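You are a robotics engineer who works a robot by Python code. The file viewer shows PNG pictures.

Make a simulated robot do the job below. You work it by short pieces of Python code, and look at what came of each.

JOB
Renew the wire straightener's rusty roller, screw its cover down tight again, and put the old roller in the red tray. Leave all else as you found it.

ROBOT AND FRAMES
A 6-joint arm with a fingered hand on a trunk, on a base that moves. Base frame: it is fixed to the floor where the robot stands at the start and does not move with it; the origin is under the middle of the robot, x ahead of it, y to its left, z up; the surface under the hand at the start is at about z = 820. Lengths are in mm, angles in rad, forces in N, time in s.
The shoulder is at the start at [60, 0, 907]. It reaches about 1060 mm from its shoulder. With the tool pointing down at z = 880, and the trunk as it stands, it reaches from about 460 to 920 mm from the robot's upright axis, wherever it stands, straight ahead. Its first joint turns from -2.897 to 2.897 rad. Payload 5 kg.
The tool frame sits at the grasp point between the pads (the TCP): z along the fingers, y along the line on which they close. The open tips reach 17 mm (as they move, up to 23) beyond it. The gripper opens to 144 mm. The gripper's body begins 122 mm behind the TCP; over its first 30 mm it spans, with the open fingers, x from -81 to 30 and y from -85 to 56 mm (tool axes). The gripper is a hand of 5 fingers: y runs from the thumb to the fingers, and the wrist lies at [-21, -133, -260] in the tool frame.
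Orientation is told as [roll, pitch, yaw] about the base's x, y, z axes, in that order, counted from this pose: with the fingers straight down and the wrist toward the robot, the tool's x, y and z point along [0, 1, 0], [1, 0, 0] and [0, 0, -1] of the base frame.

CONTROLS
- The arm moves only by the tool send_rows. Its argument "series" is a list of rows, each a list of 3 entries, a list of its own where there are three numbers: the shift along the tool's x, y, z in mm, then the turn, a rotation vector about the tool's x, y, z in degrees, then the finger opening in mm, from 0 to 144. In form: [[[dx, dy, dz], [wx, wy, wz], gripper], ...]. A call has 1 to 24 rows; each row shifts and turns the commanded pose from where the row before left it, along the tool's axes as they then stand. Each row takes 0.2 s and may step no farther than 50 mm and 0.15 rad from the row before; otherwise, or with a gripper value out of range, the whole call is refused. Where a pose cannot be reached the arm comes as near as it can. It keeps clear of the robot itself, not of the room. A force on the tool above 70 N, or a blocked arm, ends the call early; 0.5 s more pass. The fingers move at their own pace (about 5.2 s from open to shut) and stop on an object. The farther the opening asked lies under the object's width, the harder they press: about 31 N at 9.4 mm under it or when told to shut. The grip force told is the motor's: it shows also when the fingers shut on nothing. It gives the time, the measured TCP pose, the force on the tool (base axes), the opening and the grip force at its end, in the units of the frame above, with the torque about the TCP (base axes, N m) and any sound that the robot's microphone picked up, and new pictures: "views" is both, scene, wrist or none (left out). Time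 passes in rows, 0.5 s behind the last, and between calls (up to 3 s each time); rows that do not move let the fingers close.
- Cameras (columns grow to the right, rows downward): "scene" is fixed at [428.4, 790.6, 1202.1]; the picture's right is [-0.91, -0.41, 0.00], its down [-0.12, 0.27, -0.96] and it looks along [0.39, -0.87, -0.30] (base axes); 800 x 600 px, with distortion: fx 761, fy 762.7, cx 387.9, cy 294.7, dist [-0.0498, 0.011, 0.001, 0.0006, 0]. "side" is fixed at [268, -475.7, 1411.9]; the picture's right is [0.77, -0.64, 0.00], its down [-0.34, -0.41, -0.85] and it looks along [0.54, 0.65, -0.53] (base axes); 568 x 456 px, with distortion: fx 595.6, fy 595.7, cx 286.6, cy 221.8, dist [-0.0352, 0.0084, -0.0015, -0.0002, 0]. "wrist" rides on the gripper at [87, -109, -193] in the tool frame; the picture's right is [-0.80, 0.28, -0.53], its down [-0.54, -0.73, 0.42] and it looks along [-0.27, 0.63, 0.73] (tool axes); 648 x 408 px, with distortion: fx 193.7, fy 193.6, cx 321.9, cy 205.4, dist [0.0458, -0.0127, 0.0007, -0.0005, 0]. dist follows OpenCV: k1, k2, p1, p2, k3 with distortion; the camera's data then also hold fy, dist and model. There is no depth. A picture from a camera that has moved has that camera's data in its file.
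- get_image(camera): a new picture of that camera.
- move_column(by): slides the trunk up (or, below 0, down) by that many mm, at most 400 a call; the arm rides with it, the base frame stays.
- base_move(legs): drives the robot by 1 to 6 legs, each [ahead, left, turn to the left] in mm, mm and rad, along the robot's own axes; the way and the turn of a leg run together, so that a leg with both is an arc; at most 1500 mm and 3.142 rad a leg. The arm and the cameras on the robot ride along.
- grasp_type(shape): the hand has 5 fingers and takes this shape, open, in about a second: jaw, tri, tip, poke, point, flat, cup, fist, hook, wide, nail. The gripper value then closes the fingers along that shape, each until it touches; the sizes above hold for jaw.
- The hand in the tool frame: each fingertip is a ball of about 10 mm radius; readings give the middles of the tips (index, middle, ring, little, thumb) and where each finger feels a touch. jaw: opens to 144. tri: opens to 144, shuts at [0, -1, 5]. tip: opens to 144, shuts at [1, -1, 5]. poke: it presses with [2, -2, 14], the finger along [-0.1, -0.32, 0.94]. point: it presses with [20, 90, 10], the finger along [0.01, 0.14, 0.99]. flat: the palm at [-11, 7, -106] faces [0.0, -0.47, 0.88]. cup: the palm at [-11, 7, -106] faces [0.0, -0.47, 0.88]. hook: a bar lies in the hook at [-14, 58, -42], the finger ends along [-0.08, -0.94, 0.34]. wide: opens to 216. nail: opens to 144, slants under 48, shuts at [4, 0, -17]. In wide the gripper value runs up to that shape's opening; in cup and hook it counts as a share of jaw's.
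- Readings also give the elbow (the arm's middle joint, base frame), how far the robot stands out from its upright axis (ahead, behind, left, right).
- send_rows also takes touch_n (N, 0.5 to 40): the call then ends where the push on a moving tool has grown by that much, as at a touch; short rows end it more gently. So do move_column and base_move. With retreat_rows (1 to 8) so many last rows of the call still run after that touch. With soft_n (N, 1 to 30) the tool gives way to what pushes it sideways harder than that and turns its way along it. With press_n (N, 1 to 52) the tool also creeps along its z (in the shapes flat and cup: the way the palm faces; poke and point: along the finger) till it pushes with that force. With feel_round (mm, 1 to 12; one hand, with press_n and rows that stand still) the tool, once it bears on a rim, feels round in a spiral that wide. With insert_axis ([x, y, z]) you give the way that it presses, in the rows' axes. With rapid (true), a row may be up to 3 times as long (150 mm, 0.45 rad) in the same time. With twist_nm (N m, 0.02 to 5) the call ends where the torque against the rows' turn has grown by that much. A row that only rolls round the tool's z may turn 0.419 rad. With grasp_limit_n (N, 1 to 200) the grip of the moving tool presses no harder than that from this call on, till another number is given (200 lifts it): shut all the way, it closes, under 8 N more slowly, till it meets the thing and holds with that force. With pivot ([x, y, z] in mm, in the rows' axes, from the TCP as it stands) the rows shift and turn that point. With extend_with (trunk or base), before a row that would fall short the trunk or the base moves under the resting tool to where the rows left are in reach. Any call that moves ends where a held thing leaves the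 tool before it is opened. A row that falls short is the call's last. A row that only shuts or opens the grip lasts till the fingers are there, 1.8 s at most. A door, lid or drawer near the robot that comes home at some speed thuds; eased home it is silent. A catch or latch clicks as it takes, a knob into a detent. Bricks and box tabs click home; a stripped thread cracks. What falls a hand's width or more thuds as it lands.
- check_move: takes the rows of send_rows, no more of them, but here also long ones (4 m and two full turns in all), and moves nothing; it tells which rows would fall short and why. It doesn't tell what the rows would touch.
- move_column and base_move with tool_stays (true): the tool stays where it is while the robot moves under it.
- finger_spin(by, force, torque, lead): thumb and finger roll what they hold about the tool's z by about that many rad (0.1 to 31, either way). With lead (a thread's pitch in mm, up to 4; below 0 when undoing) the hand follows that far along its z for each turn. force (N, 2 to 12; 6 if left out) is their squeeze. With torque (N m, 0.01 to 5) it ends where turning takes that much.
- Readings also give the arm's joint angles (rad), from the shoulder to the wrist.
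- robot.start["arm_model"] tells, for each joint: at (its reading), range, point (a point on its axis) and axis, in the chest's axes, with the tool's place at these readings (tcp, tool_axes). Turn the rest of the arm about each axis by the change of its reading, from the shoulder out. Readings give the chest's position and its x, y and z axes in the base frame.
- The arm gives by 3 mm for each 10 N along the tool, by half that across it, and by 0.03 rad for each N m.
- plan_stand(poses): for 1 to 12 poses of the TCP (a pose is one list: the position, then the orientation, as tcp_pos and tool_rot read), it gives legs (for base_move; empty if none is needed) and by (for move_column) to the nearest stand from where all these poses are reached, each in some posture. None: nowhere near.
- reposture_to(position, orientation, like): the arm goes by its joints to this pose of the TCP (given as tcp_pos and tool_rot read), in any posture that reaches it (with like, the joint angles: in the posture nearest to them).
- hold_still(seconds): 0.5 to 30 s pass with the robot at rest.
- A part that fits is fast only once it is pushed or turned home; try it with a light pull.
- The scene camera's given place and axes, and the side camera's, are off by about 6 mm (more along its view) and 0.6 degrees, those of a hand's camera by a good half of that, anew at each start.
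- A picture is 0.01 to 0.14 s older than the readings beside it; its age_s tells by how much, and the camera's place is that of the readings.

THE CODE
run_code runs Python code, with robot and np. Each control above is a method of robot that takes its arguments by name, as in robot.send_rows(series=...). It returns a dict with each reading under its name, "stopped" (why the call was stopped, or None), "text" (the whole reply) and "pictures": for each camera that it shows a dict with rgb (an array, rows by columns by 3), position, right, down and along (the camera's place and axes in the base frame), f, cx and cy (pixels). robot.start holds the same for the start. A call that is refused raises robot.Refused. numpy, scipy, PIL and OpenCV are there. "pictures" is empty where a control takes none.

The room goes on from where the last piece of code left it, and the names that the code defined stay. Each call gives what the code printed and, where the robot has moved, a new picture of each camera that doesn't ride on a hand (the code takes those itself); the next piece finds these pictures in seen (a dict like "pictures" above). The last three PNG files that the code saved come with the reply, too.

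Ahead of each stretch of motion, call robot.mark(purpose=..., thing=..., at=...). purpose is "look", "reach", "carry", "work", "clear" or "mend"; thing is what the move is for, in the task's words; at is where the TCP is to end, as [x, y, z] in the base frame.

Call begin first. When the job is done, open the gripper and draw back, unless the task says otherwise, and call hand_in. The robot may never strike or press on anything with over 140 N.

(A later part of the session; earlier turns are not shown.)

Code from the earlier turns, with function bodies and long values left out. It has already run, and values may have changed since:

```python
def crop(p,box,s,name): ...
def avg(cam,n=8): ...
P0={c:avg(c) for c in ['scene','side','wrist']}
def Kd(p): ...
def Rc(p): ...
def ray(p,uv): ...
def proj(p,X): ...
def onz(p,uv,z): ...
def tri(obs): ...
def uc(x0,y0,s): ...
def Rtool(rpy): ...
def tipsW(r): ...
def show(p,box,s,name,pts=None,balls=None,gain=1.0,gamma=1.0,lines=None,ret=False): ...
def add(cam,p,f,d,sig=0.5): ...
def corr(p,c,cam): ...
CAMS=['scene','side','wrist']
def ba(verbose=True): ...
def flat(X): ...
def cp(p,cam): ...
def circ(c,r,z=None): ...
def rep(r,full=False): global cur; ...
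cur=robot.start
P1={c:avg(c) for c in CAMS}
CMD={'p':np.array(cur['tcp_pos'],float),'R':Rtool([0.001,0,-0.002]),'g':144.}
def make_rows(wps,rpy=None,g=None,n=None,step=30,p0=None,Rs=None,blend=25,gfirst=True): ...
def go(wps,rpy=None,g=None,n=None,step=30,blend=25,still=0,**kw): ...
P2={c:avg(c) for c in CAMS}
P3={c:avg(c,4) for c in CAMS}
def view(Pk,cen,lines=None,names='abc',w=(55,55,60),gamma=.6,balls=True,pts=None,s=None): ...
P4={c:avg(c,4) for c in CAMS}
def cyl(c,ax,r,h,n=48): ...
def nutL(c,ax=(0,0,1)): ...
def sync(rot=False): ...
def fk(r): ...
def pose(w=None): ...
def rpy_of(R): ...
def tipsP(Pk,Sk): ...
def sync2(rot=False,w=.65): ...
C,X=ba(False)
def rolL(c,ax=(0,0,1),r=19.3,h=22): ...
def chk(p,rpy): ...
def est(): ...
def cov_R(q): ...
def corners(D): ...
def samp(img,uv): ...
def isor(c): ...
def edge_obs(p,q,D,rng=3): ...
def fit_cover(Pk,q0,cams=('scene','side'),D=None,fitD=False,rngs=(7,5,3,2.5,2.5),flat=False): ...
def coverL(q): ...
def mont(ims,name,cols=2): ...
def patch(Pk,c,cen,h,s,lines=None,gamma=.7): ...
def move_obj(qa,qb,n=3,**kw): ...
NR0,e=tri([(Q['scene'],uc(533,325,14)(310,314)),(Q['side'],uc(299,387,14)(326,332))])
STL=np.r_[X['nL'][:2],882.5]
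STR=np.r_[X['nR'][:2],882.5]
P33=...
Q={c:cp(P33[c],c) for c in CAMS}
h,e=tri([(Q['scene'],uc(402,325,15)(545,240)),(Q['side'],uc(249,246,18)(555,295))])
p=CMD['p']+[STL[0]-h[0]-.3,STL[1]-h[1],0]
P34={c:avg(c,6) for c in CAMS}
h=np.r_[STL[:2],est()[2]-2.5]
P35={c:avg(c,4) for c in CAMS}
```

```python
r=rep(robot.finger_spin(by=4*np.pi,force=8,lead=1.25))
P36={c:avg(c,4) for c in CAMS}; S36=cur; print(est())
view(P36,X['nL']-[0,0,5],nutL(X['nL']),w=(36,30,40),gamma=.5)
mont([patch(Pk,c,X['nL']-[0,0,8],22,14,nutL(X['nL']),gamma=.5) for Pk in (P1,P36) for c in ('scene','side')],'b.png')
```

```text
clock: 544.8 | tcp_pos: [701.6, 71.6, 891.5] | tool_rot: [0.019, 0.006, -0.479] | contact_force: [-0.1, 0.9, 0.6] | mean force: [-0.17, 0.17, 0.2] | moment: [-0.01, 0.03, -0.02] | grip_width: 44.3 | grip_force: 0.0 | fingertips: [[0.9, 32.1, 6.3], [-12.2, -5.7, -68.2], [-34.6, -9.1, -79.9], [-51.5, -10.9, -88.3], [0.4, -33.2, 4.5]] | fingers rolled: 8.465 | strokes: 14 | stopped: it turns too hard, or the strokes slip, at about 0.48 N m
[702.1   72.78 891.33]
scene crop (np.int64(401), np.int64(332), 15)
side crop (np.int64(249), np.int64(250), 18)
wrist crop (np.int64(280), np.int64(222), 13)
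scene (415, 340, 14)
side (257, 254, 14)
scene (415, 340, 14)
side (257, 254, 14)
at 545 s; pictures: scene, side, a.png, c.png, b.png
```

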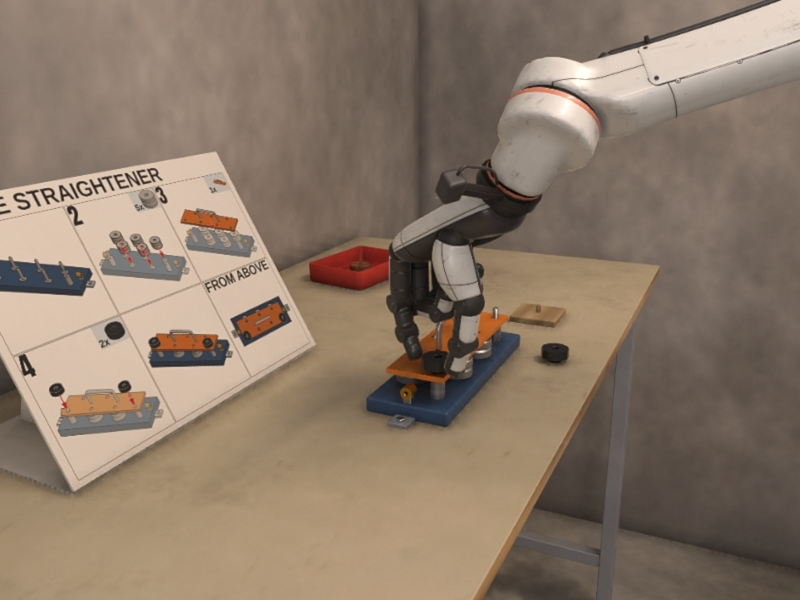

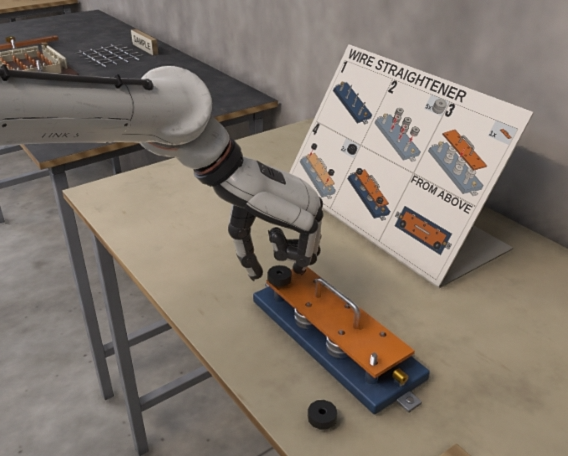

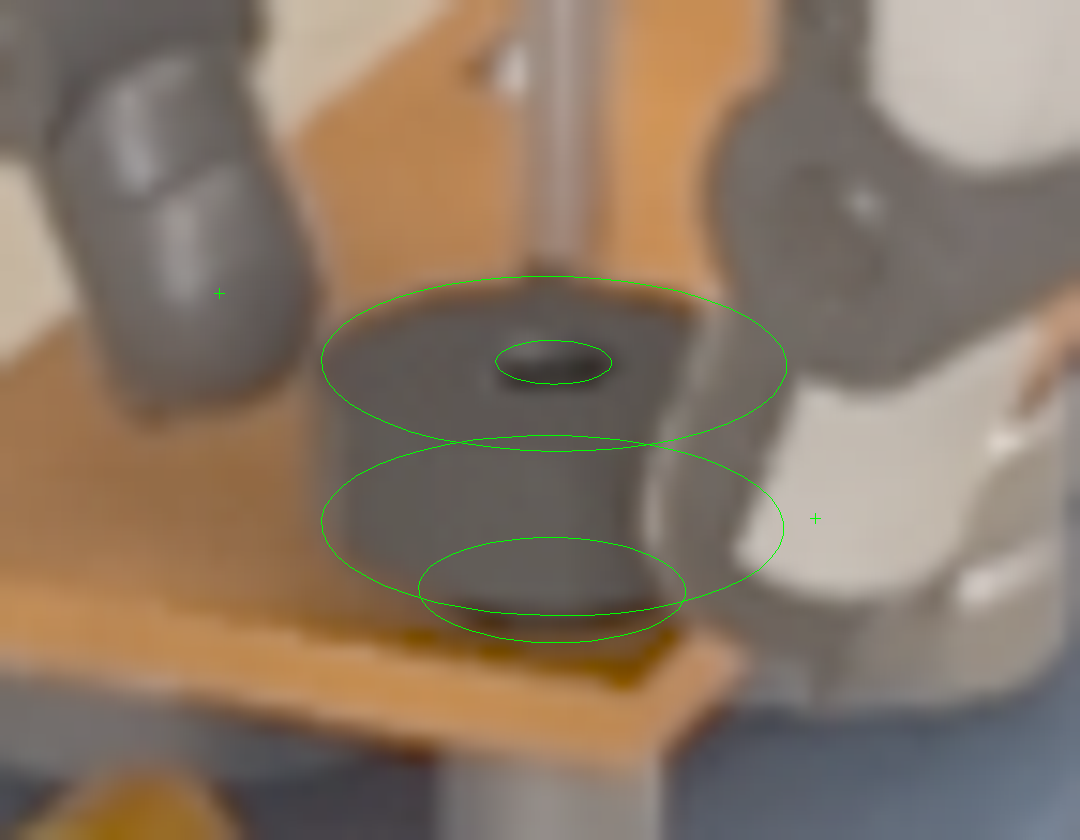

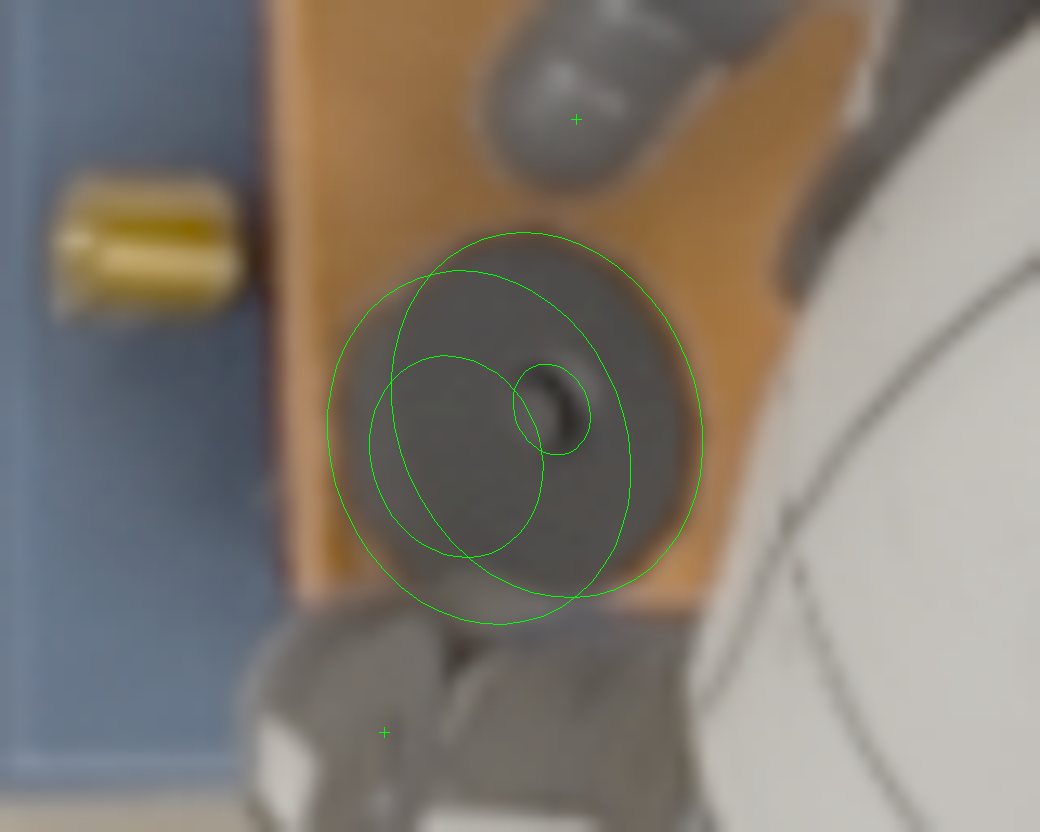

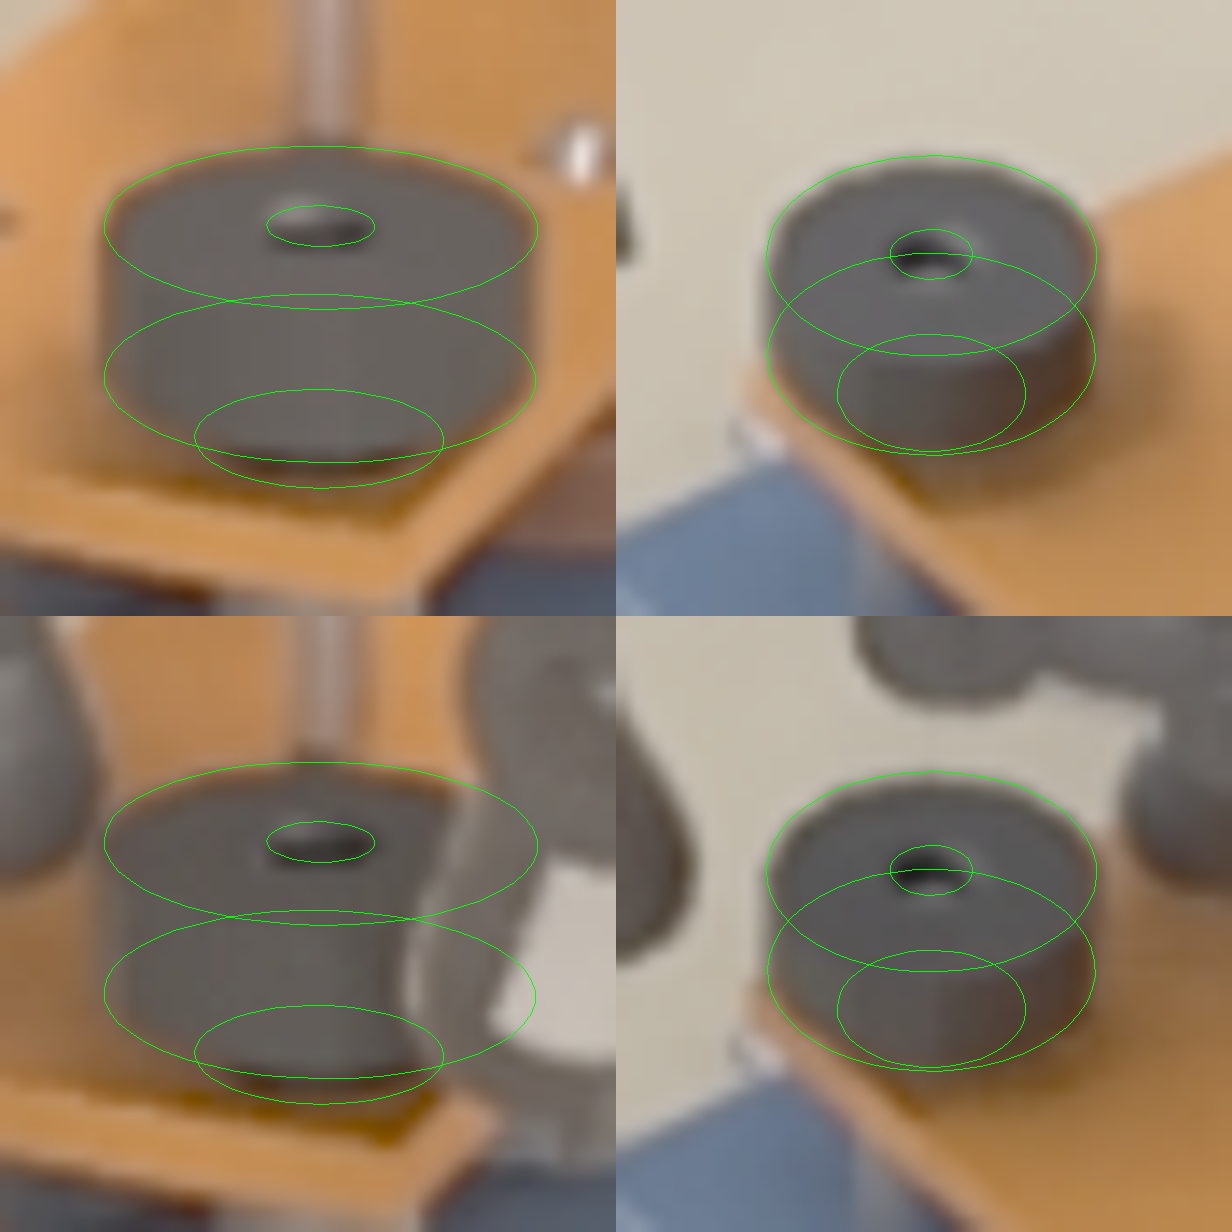

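```python
def rim(Pk,c,cen,angs,z=0,r=17.3):
    p=cp(Pk[c],c); img=p['rgb'].astype(float); out=[]
    v=cen-p['position']; a0=np.arctan2(v[1],v[0])
    for a in np.radians(angs)+a0:
        x=cen+[r*np.cos(a),r*np.sin(a),z]; u=proj(p,[x,x+[0,0,1.]]); d=u[1]-u[0]
        s=np.arange(-3,3.01,.1)/np.linalg.norm(d); pr=samp(img,u[0]+s[:,None]*d)@[.3,.59,.11]
        al=(pr-pr[-4:].mean())/(pr[:4].mean()-pr[-4:].mean())
        out.append(s[0]+np.trapezoid(al,s) if hasattr(np,'trapezoid') else s[0]+np.trapz(al,s))
    return np.array(out)
A=np.arange(-20,41,5.)
for n,Pk in [('P1',P1),('P2',P2),('P3',P3),('P4',P4),('P34',P34),('P35',P35),('P36',P36)]:
    z=0 if n!='P34' else 5
    e=rim(Pk,'side',X['nL'],A,z)+z; print(n,e.mean().round(2),e)
A=np.r_[np.arange(-40,-9,5.),np.arange(10,41,5.)]
for n,Pk in [('P0',P0),('P1',P1),('P2',P2),('P3',P3),('P35',P35),('P36',P36)]:
    e=rim(Pk,'scene',X['nL'],A); print(n,e.mean().round(2),e)
```

```text
P1 -0.45 [-0.17 -0.41 -0.57 -0.67 -0.52 -0.3  -0.34 -0.4  -0.62 -0.69 -0.45 -0.27
 -0.41]
P2 -0.48 [-0.19 -0.42 -0.61 -0.72 -0.53 -0.33 -0.4  -0.44 -0.64 -0.72 -0.49 -0.32
 -0.48]
P3 -0.49 [-0.17 -0.41 -0.55 -0.74 -0.54 -0.37 -0.42 -0.44 -0.65 -0.75 -0.48 -0.33
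 -0.48]
P4 1.99 [1.8  2.03 2.13 2.1  1.96 1.97 1.81 1.82 1.92 2.2  2.16 1.98 1.97]
P34 4.41 [4.36 4.54 4.72 4.59 4.32 4.19 4.31 4.39 4.62 4.73 4.26 4.17 4.19]
P35 0.92 [0.96 1.02 0.94 0.82 0.75 0.82 0.86 1.03 1.21 0.83 0.79 0.85 1.08]
P36 -0.46 [-0.45 -0.51 -0.62 -0.73 -0.47 -0.4  -0.53 -0.42 -0.45 -0.45 -0.24 -0.21
 -0.45]
P0 0.08 [-0.23 -0.15 -0.03  0.17 -0.02 -0.13  0.75  0.57 -0.02  0.01  0.01  0.03
  0.08  0.09]
P1 0.08 [-0.23 -0.11 -0.01  0.1  -0.02 -0.14  0.72  0.72  0.04 -0.01 -0.04  0.03
  0.05  0.04]
P2 -0.01 [-0.3  -0.2  -0.19  0.03 -0.16 -0.36  0.1   0.49  0.01  0.03 -0.02  0.07
  0.17  0.21]
P3 -0.04 [-0.24 -0.11 -0.09  0.1  -0.11 -0.33 -0.11  0.18 -0.02 -0.13 -0.09  0.07
  0.12  0.18]
P35 1.48 [1.53 1.51 1.39 1.22 1.31 1.18 1.26 2.32 1.59 1.64 1.53 1.38 1.43 1.47]
P36 -0.17 [-1.41 -0.2  -0.11 -0.12 -0.18 -0.48 -0.37  0.42 -0.07 -0.08 -0.03  0.08
  0.1   0.02]
at 545 s; pictures: none, as the robot has not moved
```

```python
def rimr(Pk,c,cen,angs,z=0,r=17.3):
    p=cp(Pk[c],c); img=p['rgb'].astype(float); out=[]
    for a in np.radians(angs):
        e=np.array([np.cos(a),np.sin(a),0]); t=np.array([-e[1],e[0],0]); x=cen+r*e+[0,0,z]
        u=proj(p,[x,x+e,x+t]); d=u[2]-u[0]; nn=np.array([d[1],-d[0]])/np.linalg.norm(d); k=nn@(u[1]-u[0])
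        if k<0: nn,k=-nn,-k
        s=np.arange(-2.5,2.51,.1); pr=samp(img,u[0]+s[:,None]*nn)@[.3,.59,.11]
        al=(pr-pr[-3:].mean())/(pr[:3].mean()-pr[-3:].mean()); out.append((s[0]+al.mean()*5)/k)
    return np.array(out)
def phase(Pk,c,cen,a0,a1,z=0,N=12):
    A=np.arange(a0,a1,1.5); e=rimr(Pk,c,cen,A,z); a=np.radians(A)
    M=np.c_[np.cos(N*a),np.sin(N*a),np.ones_like(a),np.cos(a),np.sin(a)]
    k=np.linalg.lstsq(M,e,rcond=None)[0]
    return np.array([np.degrees(np.arctan2(k[1],k[0]))/N%(360/N),np.hypot(*k[:2]),np.std(e-M@k)])
for N in [10,12,14,16]:
  print(N,[(n,phase(Pk,'side',X['nL'],25,125,N=N)) for n,Pk in [('P1',P1),('P2',P2),('P36',P36)]])
print('wrist',phase(P2,'wrist',X['nL'],-130,30),phase(P36,'wrist',X['nL'],-160,0))
```

```text
10 [('P1', array([20.59,  0.12,  0.16])), ('P2', array([21.26,  0.09,  0.18])), ('P36', array([15.56,  0.09,  0.15]))]
12 [('P1', array([28.84,  0.24,  0.07])), ('P2', array([28.41,  0.24,  0.09])), ('P36', array([25.7 ,  0.18,  0.1 ]))]
14 [('P1', array([9.39, 0.18, 0.13])), ('P2', array([9.18, 0.2 , 0.13])), ('P36', array([6.73, 0.11, 0.14]))]
16 [('P1', array([19.39,  0.05,  0.18])), ('P2', array([20.2 ,  0.04,  0.19])), ('P36', array([22.03,  0.04,  0.16]))]
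wrist [27.06  0.22  0.07] [27.6   0.12  0.31]
at 545 s; pictures: none, as the robot has not moved
```

```python
sync2(True); CMD['p']=est(); CMD['g']=48
robot.mark(purpose='reach',thing='right cover nut',at=[608.7,-133.1,840.5])
p=CMD['p']
r=go([[p[0],p[1],940],[NR0[0]-1,NR0[1],925],[NR0[0]-1,NR0[1],858]],rpy=[0,0,0],g=48,n=15,blend=35)
e=est(); print(e,rpy_of(pose()[1]).round(3).tolist())
tgt=NR0+[0,0,2]
r=go([CMD['p']+(tgt-e)*[.8,.8,1]+[-.5,0,0]],n=4,touch_n=4)
P37={c:avg(c,3) for c in CAMS}; S37=cur; print(est())
view(P37,NR0,nutL(NR0),w=(45,50,50),gamma=.55)
print(phase(P37,'side',X['nL'],25,125))
```

```text
clock: 548.3 | tcp_pos: [606.0, -133.8, 858.0] | tool_rot: [0.0, 0.003, 0.006] | contact_force: [-0.2, 0.9, -0.4] | moment: [0.05, 0.02, 0.01] | grip_width: 46.4 | grip_force: 0.0 | fingertips: [[0.1, 34.1, 6.2], [-11.9, -5.6, -67.8], [-35.4, -10.1, -77.7], [-52.0, -11.9, -87.3], [0.6, -35.3, 4.6]] | joints allow a turn about the tool's z of: [0.0, -1.745]
cmd [ 607.74 -133.09  858.  ]
[ 606.57 -133.28  858.21] [0.001, 0.004, 0.004]
clock: 550.4 | tcp_pos: [609.7, -132.2, 840.2] | tool_rot: [0.0, 0.003, 0.004] | contact_force: [0.5, -0.3, -0.4] | moment: [0.0, 0.0, -0.04] | grip_width: 46.4 | grip_force: 0.1 | fingertips: [[0.1, 34.1, 6.2], [-11.9, -5.6, -67.8], [-35.4, -10.1, -77.7], [-52.0, -11.9, -87.3], [0.6, -35.3, 4.6]] | joints allow a turn about the tool's z of: [0.0, -1.745]
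cmd [ 608.97 -132.94  840.19]
[ 609.92 -131.84  839.78]
scene crop (np.int64(510), np.int64(311), 12)
side crop (np.int64(272), np.int64(370), 11)
wrist crop (np.int64(268), np.int64(211), 11)
[15.02  0.62  3.27]
at 550 s; pictures: scene, side, a.png, b.png, c.png
```

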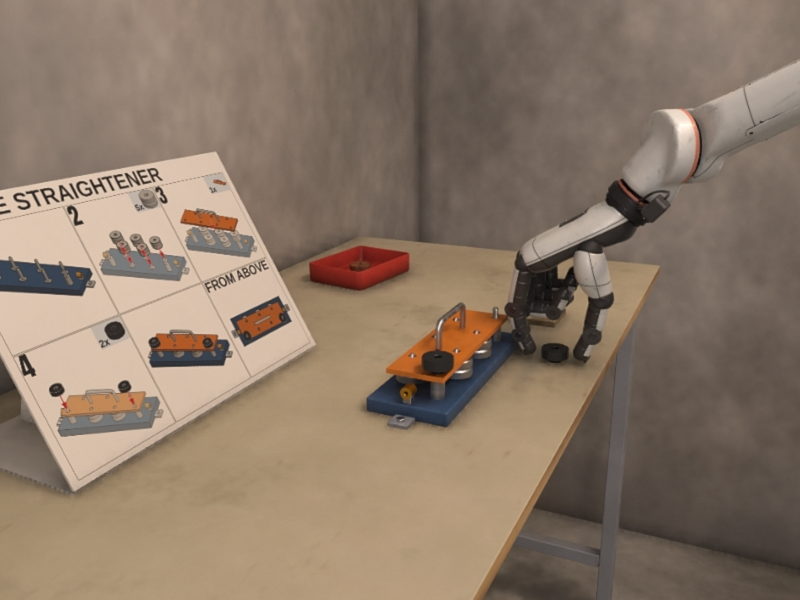

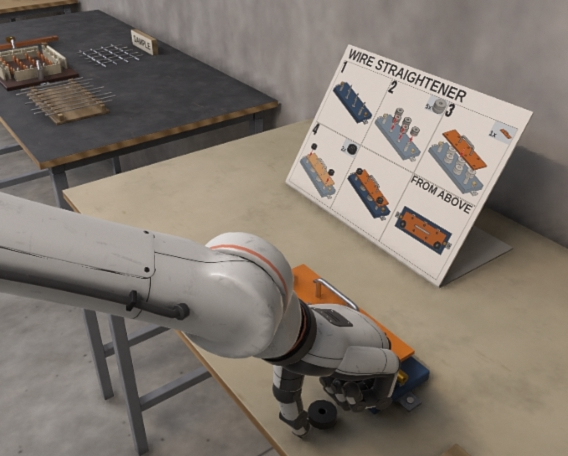

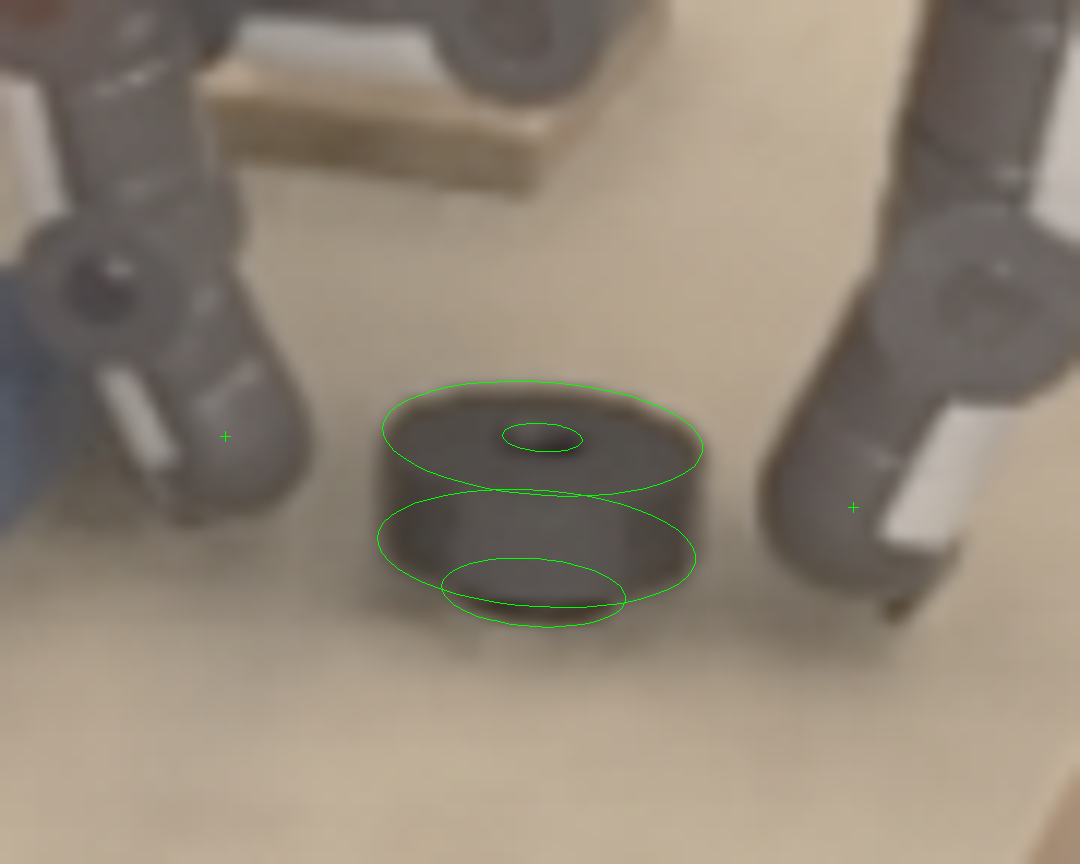

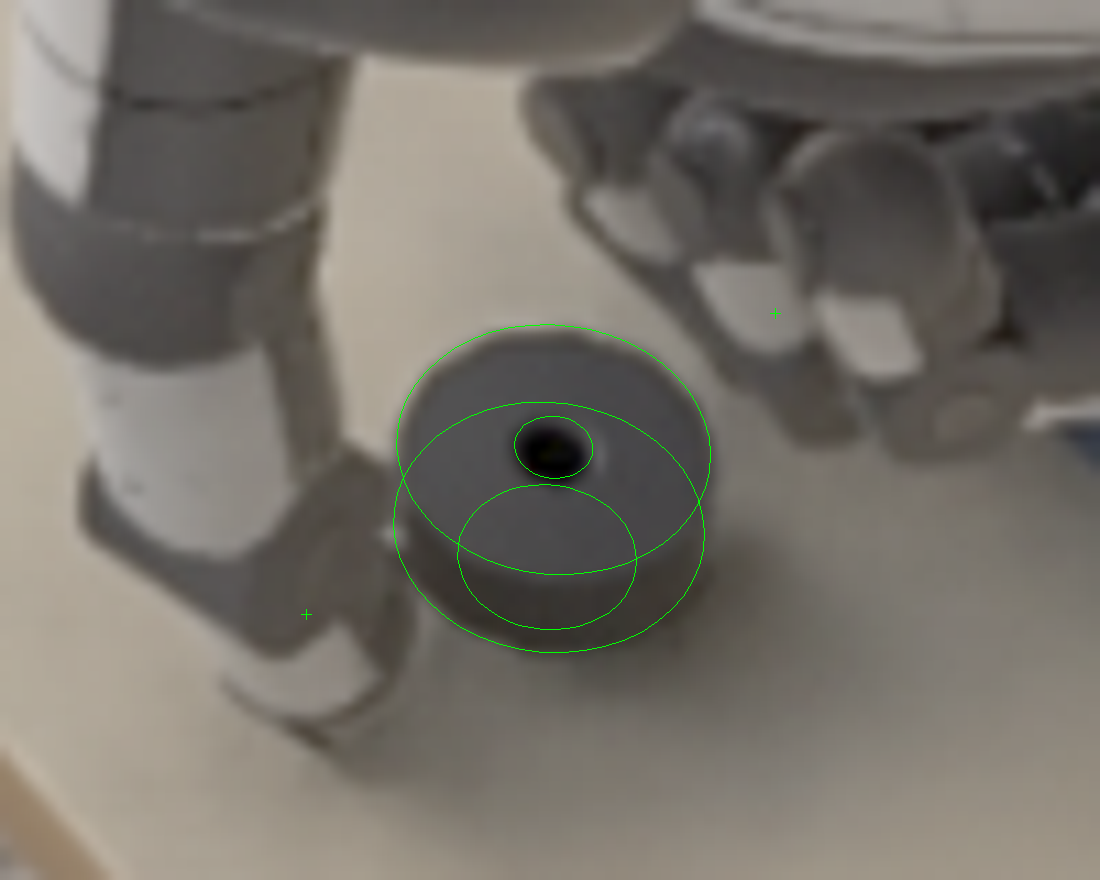

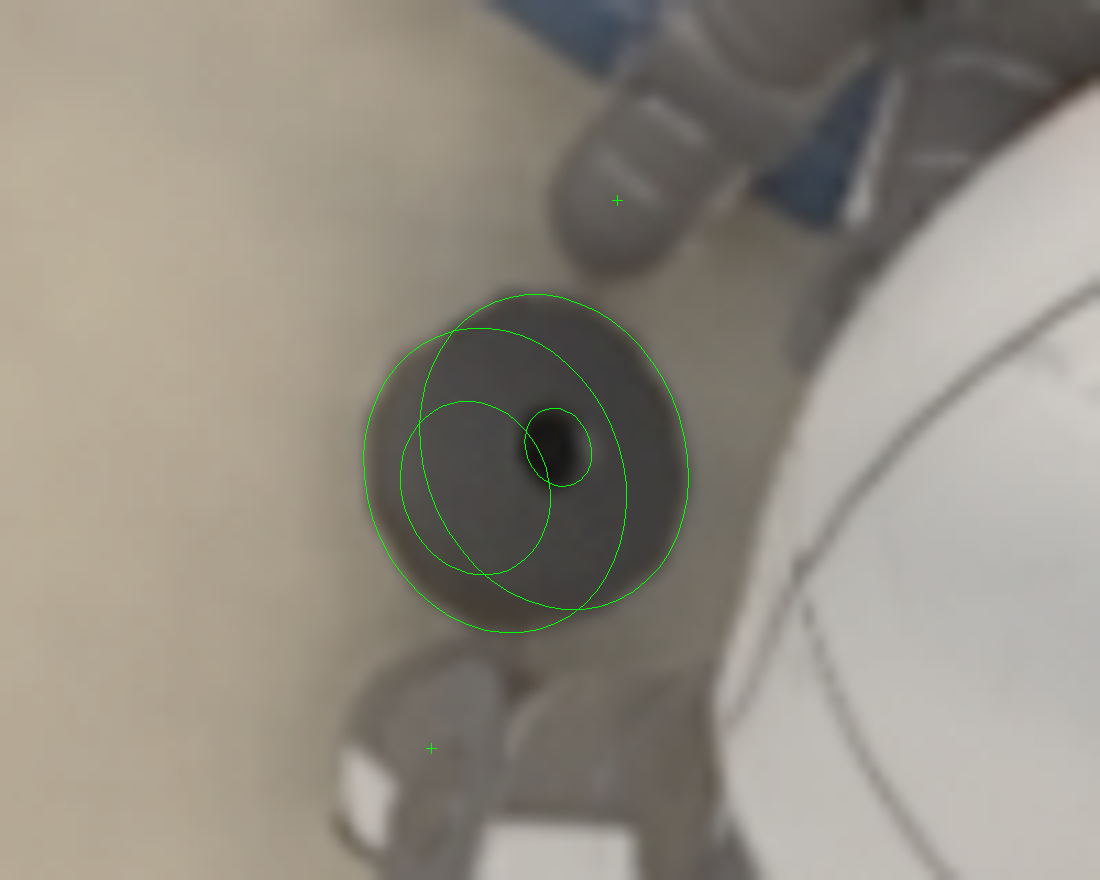

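```python
r=go([CMD['p']],g=0,n=1,grasp_limit_n=8)
e=est(); print(e)
robot.mark(purpose='carry',thing='right cover nut',at=[691.8,-135.2,894])
if cur['grip_force']>4 and 22<cur['grip_width']<38:
    CMD['p']=(CMD['p']+e)/2; CMD['R']=Rtool([0,.003,.004])
    r=go([[CMD['p'][0],CMD['p'][1],925],[STR[0]-.7,STR[1],925],[STR[0]-.7,STR[1],907.5]],n=11,blend=40)
    P38={c:avg(c,6) for c in CAMS}; S38=cur; print(est())
    h=est()+[0,0,-2]
    view(P38,h-[0,0,15],nutL(h)+[circ(STR,4),circ(STR,4,868.6)],w=(30,36,40),gamma=.5)
```

```text
clock: 551.9 | tcp_pos: [609.7, -132.2, 840.0] | tool_rot: [0.0, 0.003, 0.004] | contact_force: [1.0, -0.2, -0.1] | mean force: [0.04, 0.05, 0.26] | moment: [-0.01, -0.01, 0.01] | grip_width: 30.7 | grip_force: 7.9 | fingertips: [[0.3, 24.9, 5.9], [-12.9, -5.0, -76.1], [-35.2, -10.3, -85.8], [-51.0, -10.6, -94.7], [0.4, -26.6, 3.6]] | touch: [[0.8, 16.9, 6.1], -, -, -, [0.4, -18.3, 4.0]] | joints allow a turn about the tool's z of: [0.0, -1.745]
cmd [ 608.97 -132.94  840.19]
[ 609.78 -131.82  839.47]
clock: 554.6 | tcp_pos: [689.2, -136.1, 908.4] | tool_rot: [0.0, 0.003, 0.006] | contact_force: [0.9, 0.0, 0.6] | moment: [0.03, -0.03, 0.01] | grip_width: 30.7 | grip_force: 8.0 | fingertips: [[0.3, 24.9, 5.9], [-11.9, -2.4, -83.5], [-36.6, -5.4, -92.7], [-52.2, -8.5, -99.7], [0.4, -26.6, 3.6]] | touch: [[0.8, 17.7, 5.9], -, -, -, [-0.3, -17.9, 4.1]] | joints allow a turn about the tool's z of: [2.269, -1.571]
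cmd [ 691.13 -135.19  907.5 ]
[ 688.73 -135.55  908.42]
scene crop (np.int64(468), np.int64(277), 18)
side crop (np.int64(337), np.int64(322), 15)
wrist crop (np.int64(272), np.int64(221), 13)
at 555 s; pictures: scene, side, a.png, b.png, c.png
```

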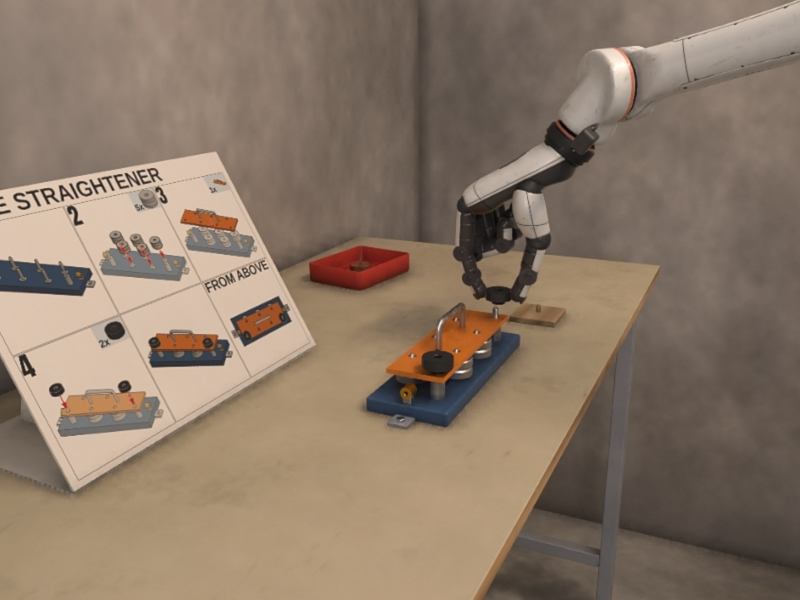

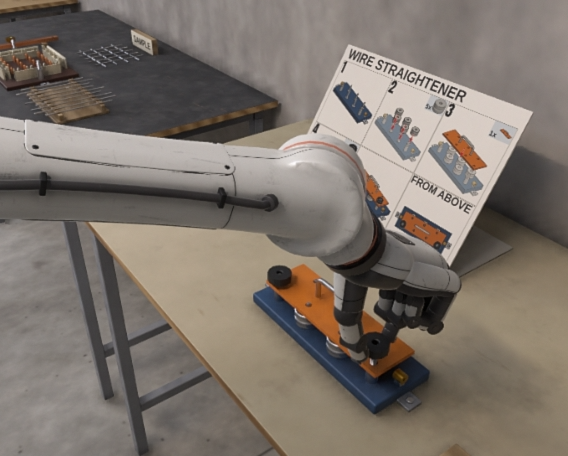

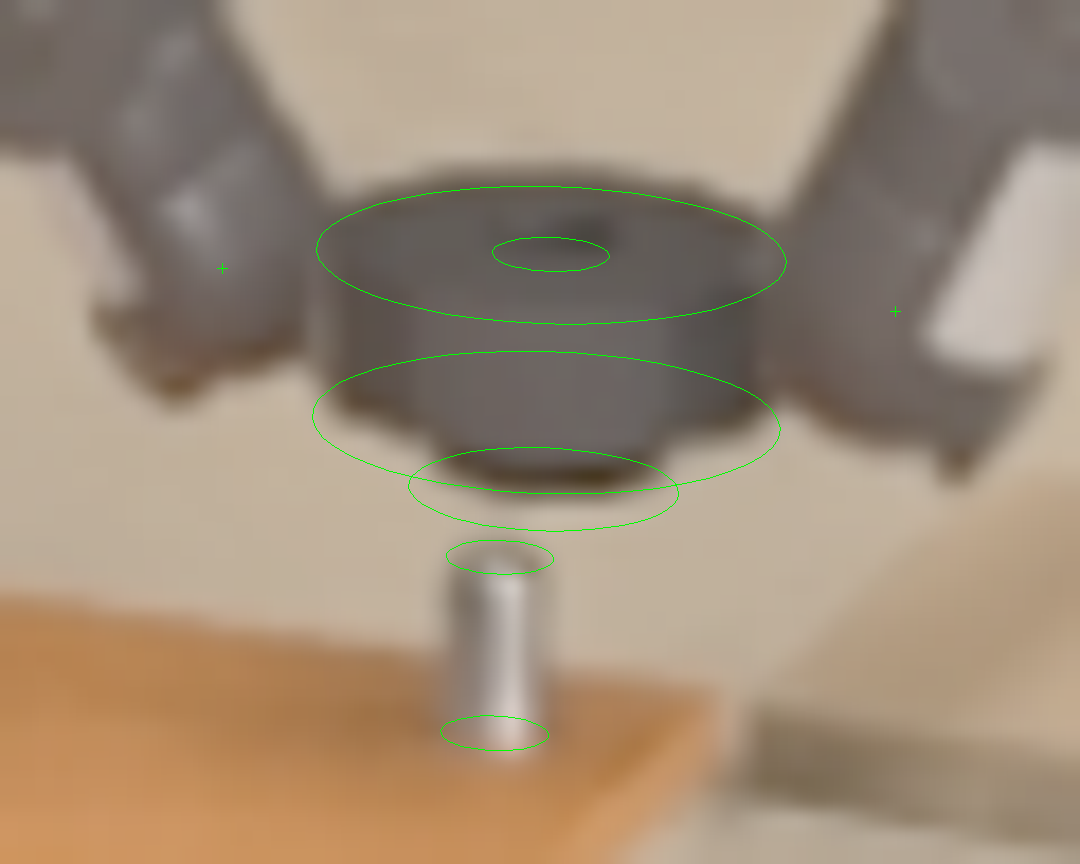

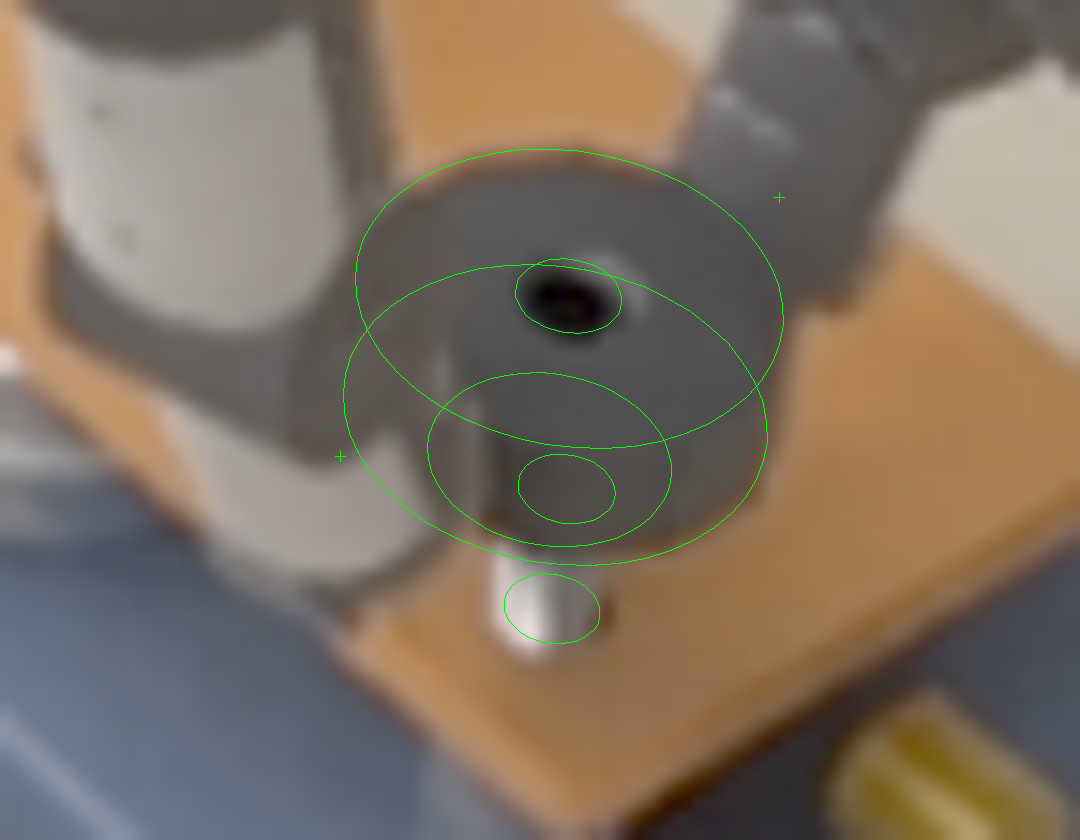

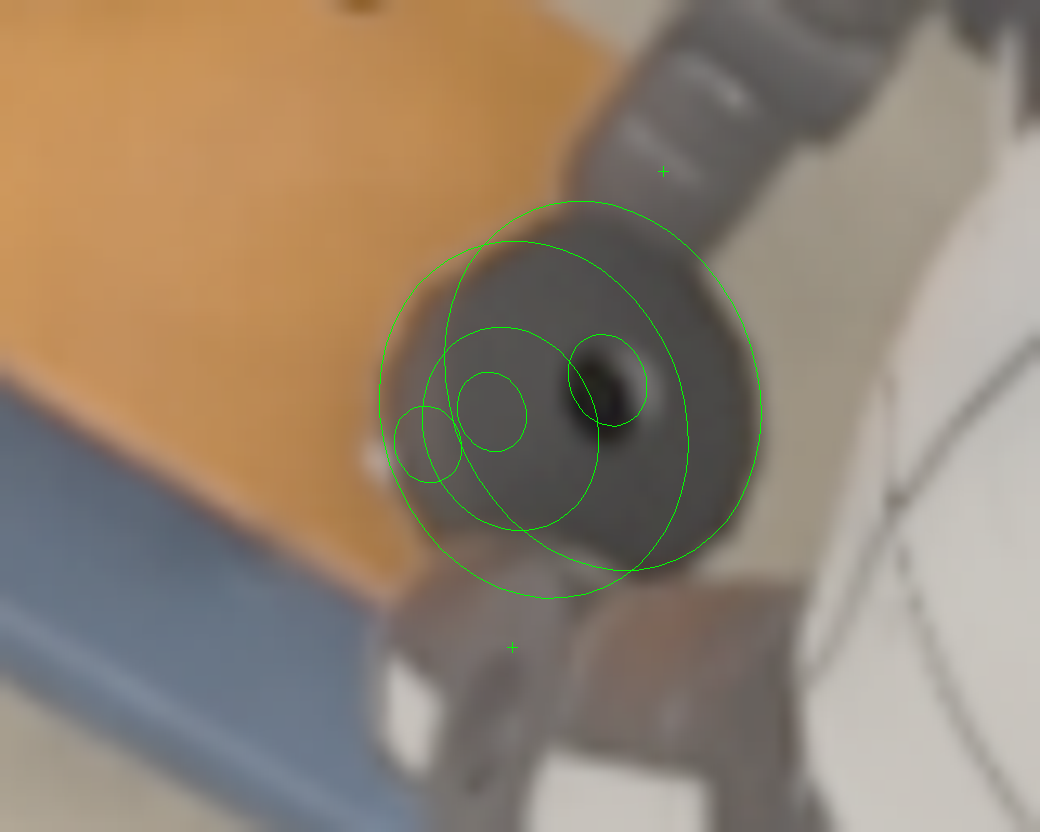

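```python
Q={c:cp(P38[c],c) for c in CAMS}
h,e=tri([(Q['scene'],uc(468,277,18)(555,231)),(Q['side'],uc(337,322,15)(577,298))]);print(h,e)
r=go([CMD['p']+[(STR[0]-h[0])*.85,(STR[1]-h[1])*.85,-4]],n=2)
P39={c:avg(c,6) for c in CAMS}; S39=cur; print(est())
h=np.r_[STR[:2],h[2]-4]
view(P39,h-[0,0,15],nutL(h)+[circ(STR,4),circ(STR,4,868.6)],w=(30,36,40),gamma=.5)
```

```text
[ 688.54 -136.81  907.63] [0.4, 0.4]
clock: 555.2 | tcp_pos: [693.3, -134.5, 906.3] | tool_rot: [0.001, 0.005, 0.004] | contact_force: [-0.2, -0.5, 0.4] | moment: [-0.02, 0.0, 0.0] | grip_width: 30.7 | grip_force: 8.5 | fingertips: [[0.3, 24.9, 5.9], [-11.9, -2.4, -83.5], [-36.6, -5.4, -92.7], [-52.2, -8.5, -99.7], [0.4, -26.6, 3.6]] | touch: [[1.2, 17.2, 5.6], -, -, -, [-0.1, -18.0, 3.7]] | joints allow a turn about the tool's z of: [2.269, -1.571]
cmd [ 693.93 -133.81  903.5 ]
[ 693.04 -134.23  905.92]
scene crop (np.int64(465), np.int64(279), 18)
side crop (np.int64(339), np.int64(323), 15)
wrist crop (np.int64(272), np.int64(222), 13)
at 555 s; pictures: scene, side, a.png, b.png, c.png
```

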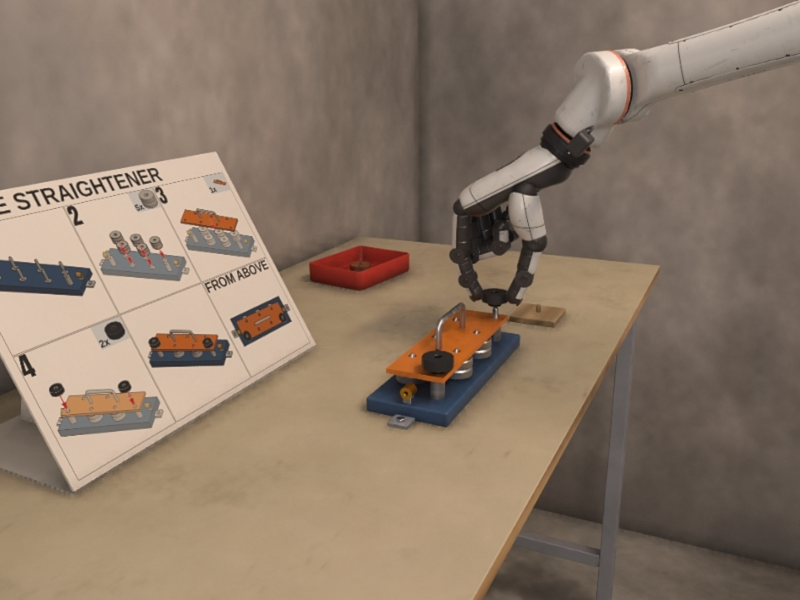

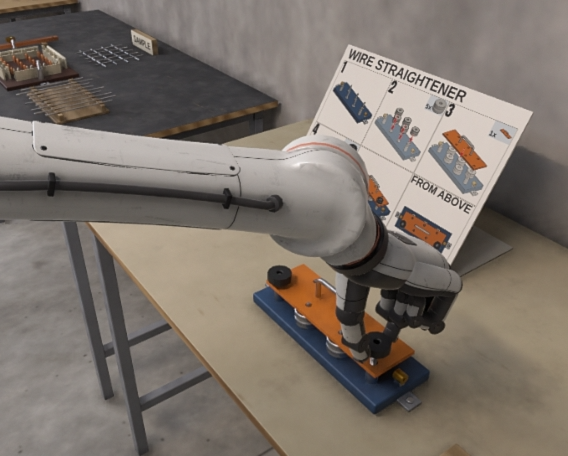

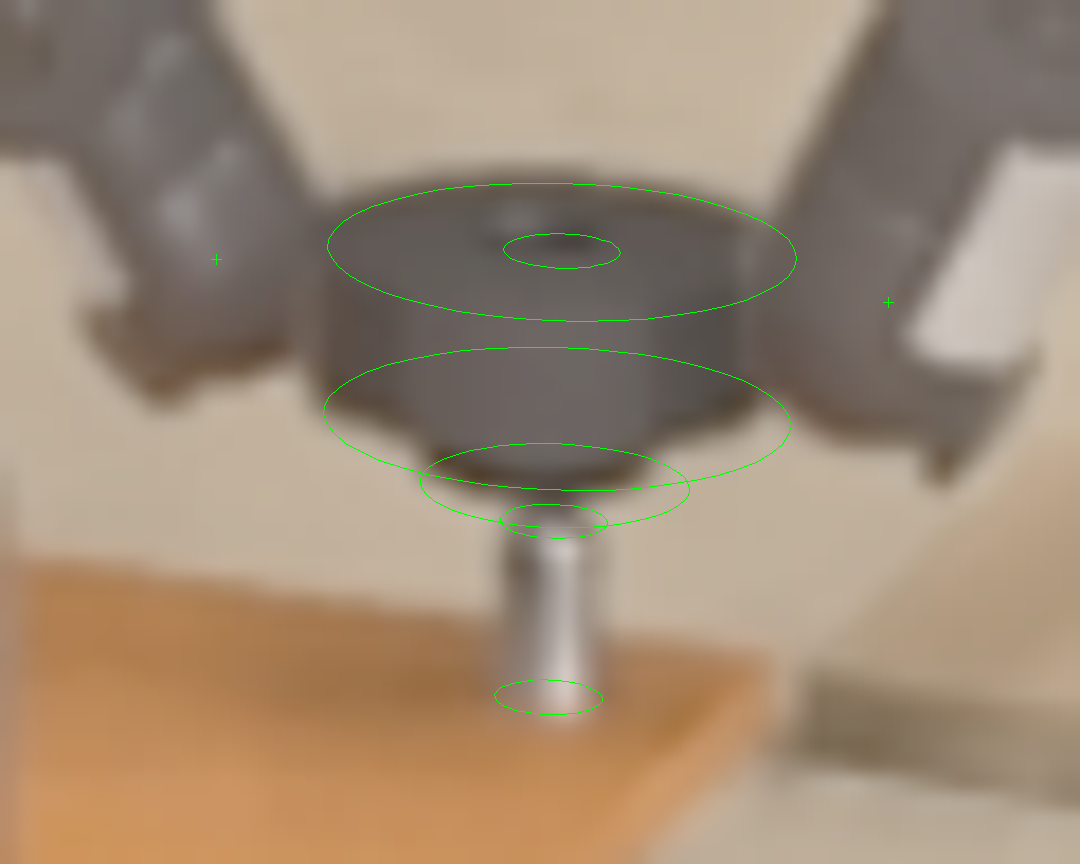

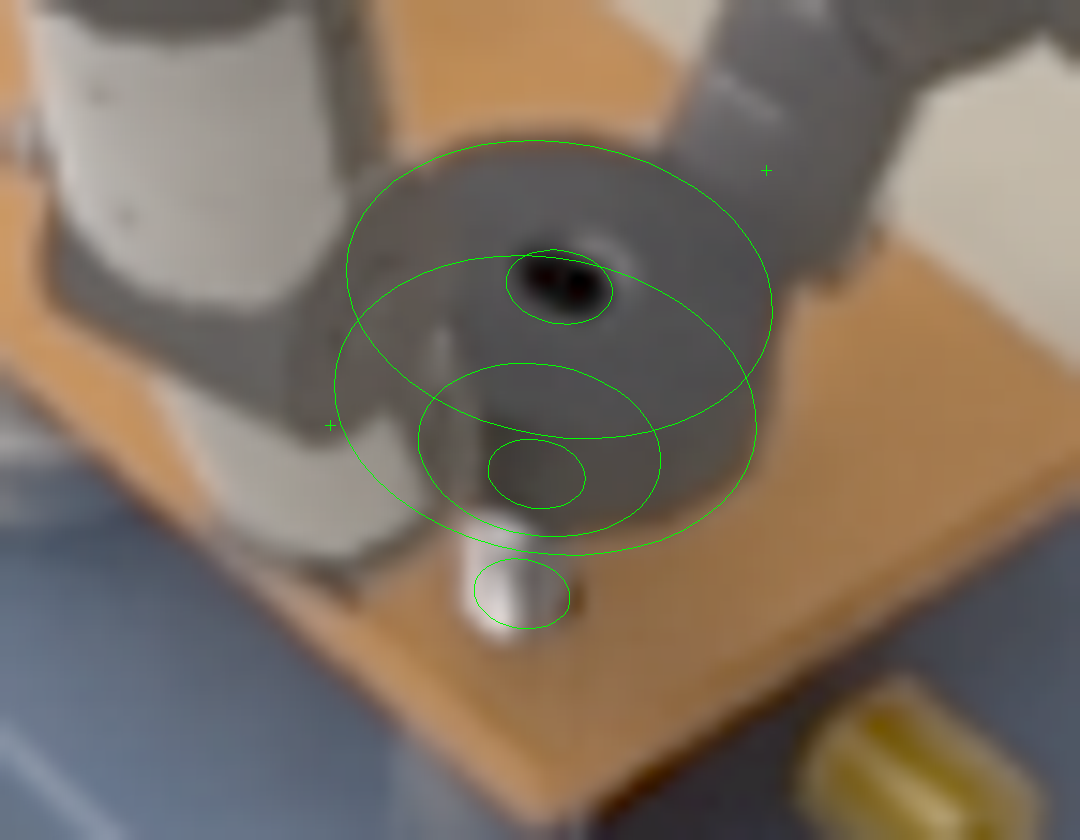

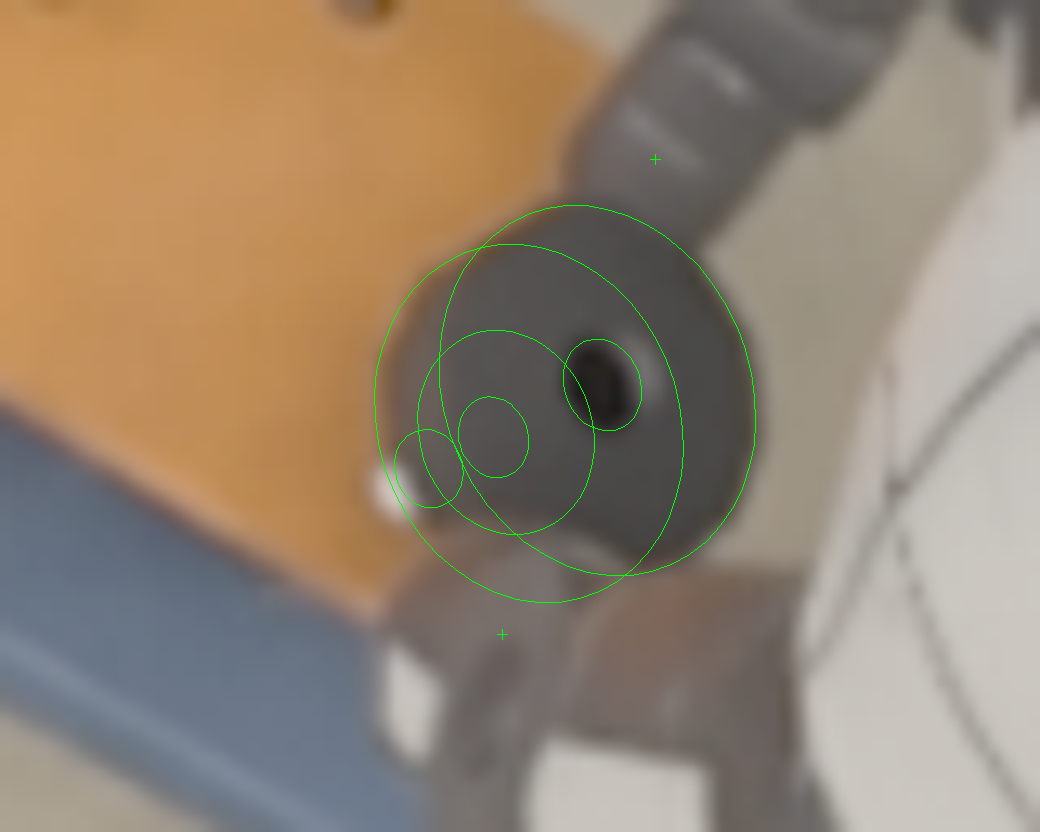

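```python
Q={c:cp(P39[c],c) for c in CAMS}
h,e=tri([(Q['scene'],uc(465,279,18)(542,231)),(Q['side'],uc(339,323,15)(569,277))]);print(h,e)
p=CMD['p']+[(STR[0]-.2-h[0])*.9,(STR[1]+.3-h[1])*.8,0]
r=go([p+[0,0,-2],p+[0,0,-18]],n=9,blend=2,touch_n=3)
P40={c:avg(c,6) for c in CAMS}; S40=cur; print(est())
h=np.r_[STR[:2],892.3]
view(P40,h-[0,0,10],nutL(h)+[circ(STR,4,868.6)],w=(30,36,40),gamma=.5)
```

```text
[ 693.08 -135.37  904.64] [0.5, 0.5]
STOPPED stopped in row 8: the force on the tool changed by as much as was asked; the commanded pose now lies on the row's line, as far along as the tool got
clock: 557.3 | tcp_pos: [693.0, -133.6, 893.0] | tool_rot: [0.0, 0.003, 0.004] | contact_force: [1.2, -0.2, 1.4] | moment: [-0.04, -0.04, -0.05] | grip_width: 30.7 | grip_force: 8.1 | fingertips: [[0.3, 24.9, 5.9], [-11.9, -2.4, -83.5], [-36.6, -5.4, -92.7], [-52.2, -8.5, -99.7], [0.4, -26.6, 3.6]] | touch: [[0.2, 17.1, 5.8], -, -, -, [-0.6, -18.3, 4.3]] | joints allow a turn about the tool's z of: [2.269, -1.745] | stopped in row 8: the force on the tool changed by as much as was asked; the commanded pose now lies on the row's line, as far along as the tool got
cmd [ 693.  -133.6  893. ]
[ 692.14 -133.75  892.91]
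scene crop (np.int64(465), np.int64(284), 18)
side crop (np.int64(338), np.int64(326), 15)
wrist crop (np.int64(274), np.int64(220), 13)
at 557 s; pictures: scene, side, a.png, b.png, c.png
```

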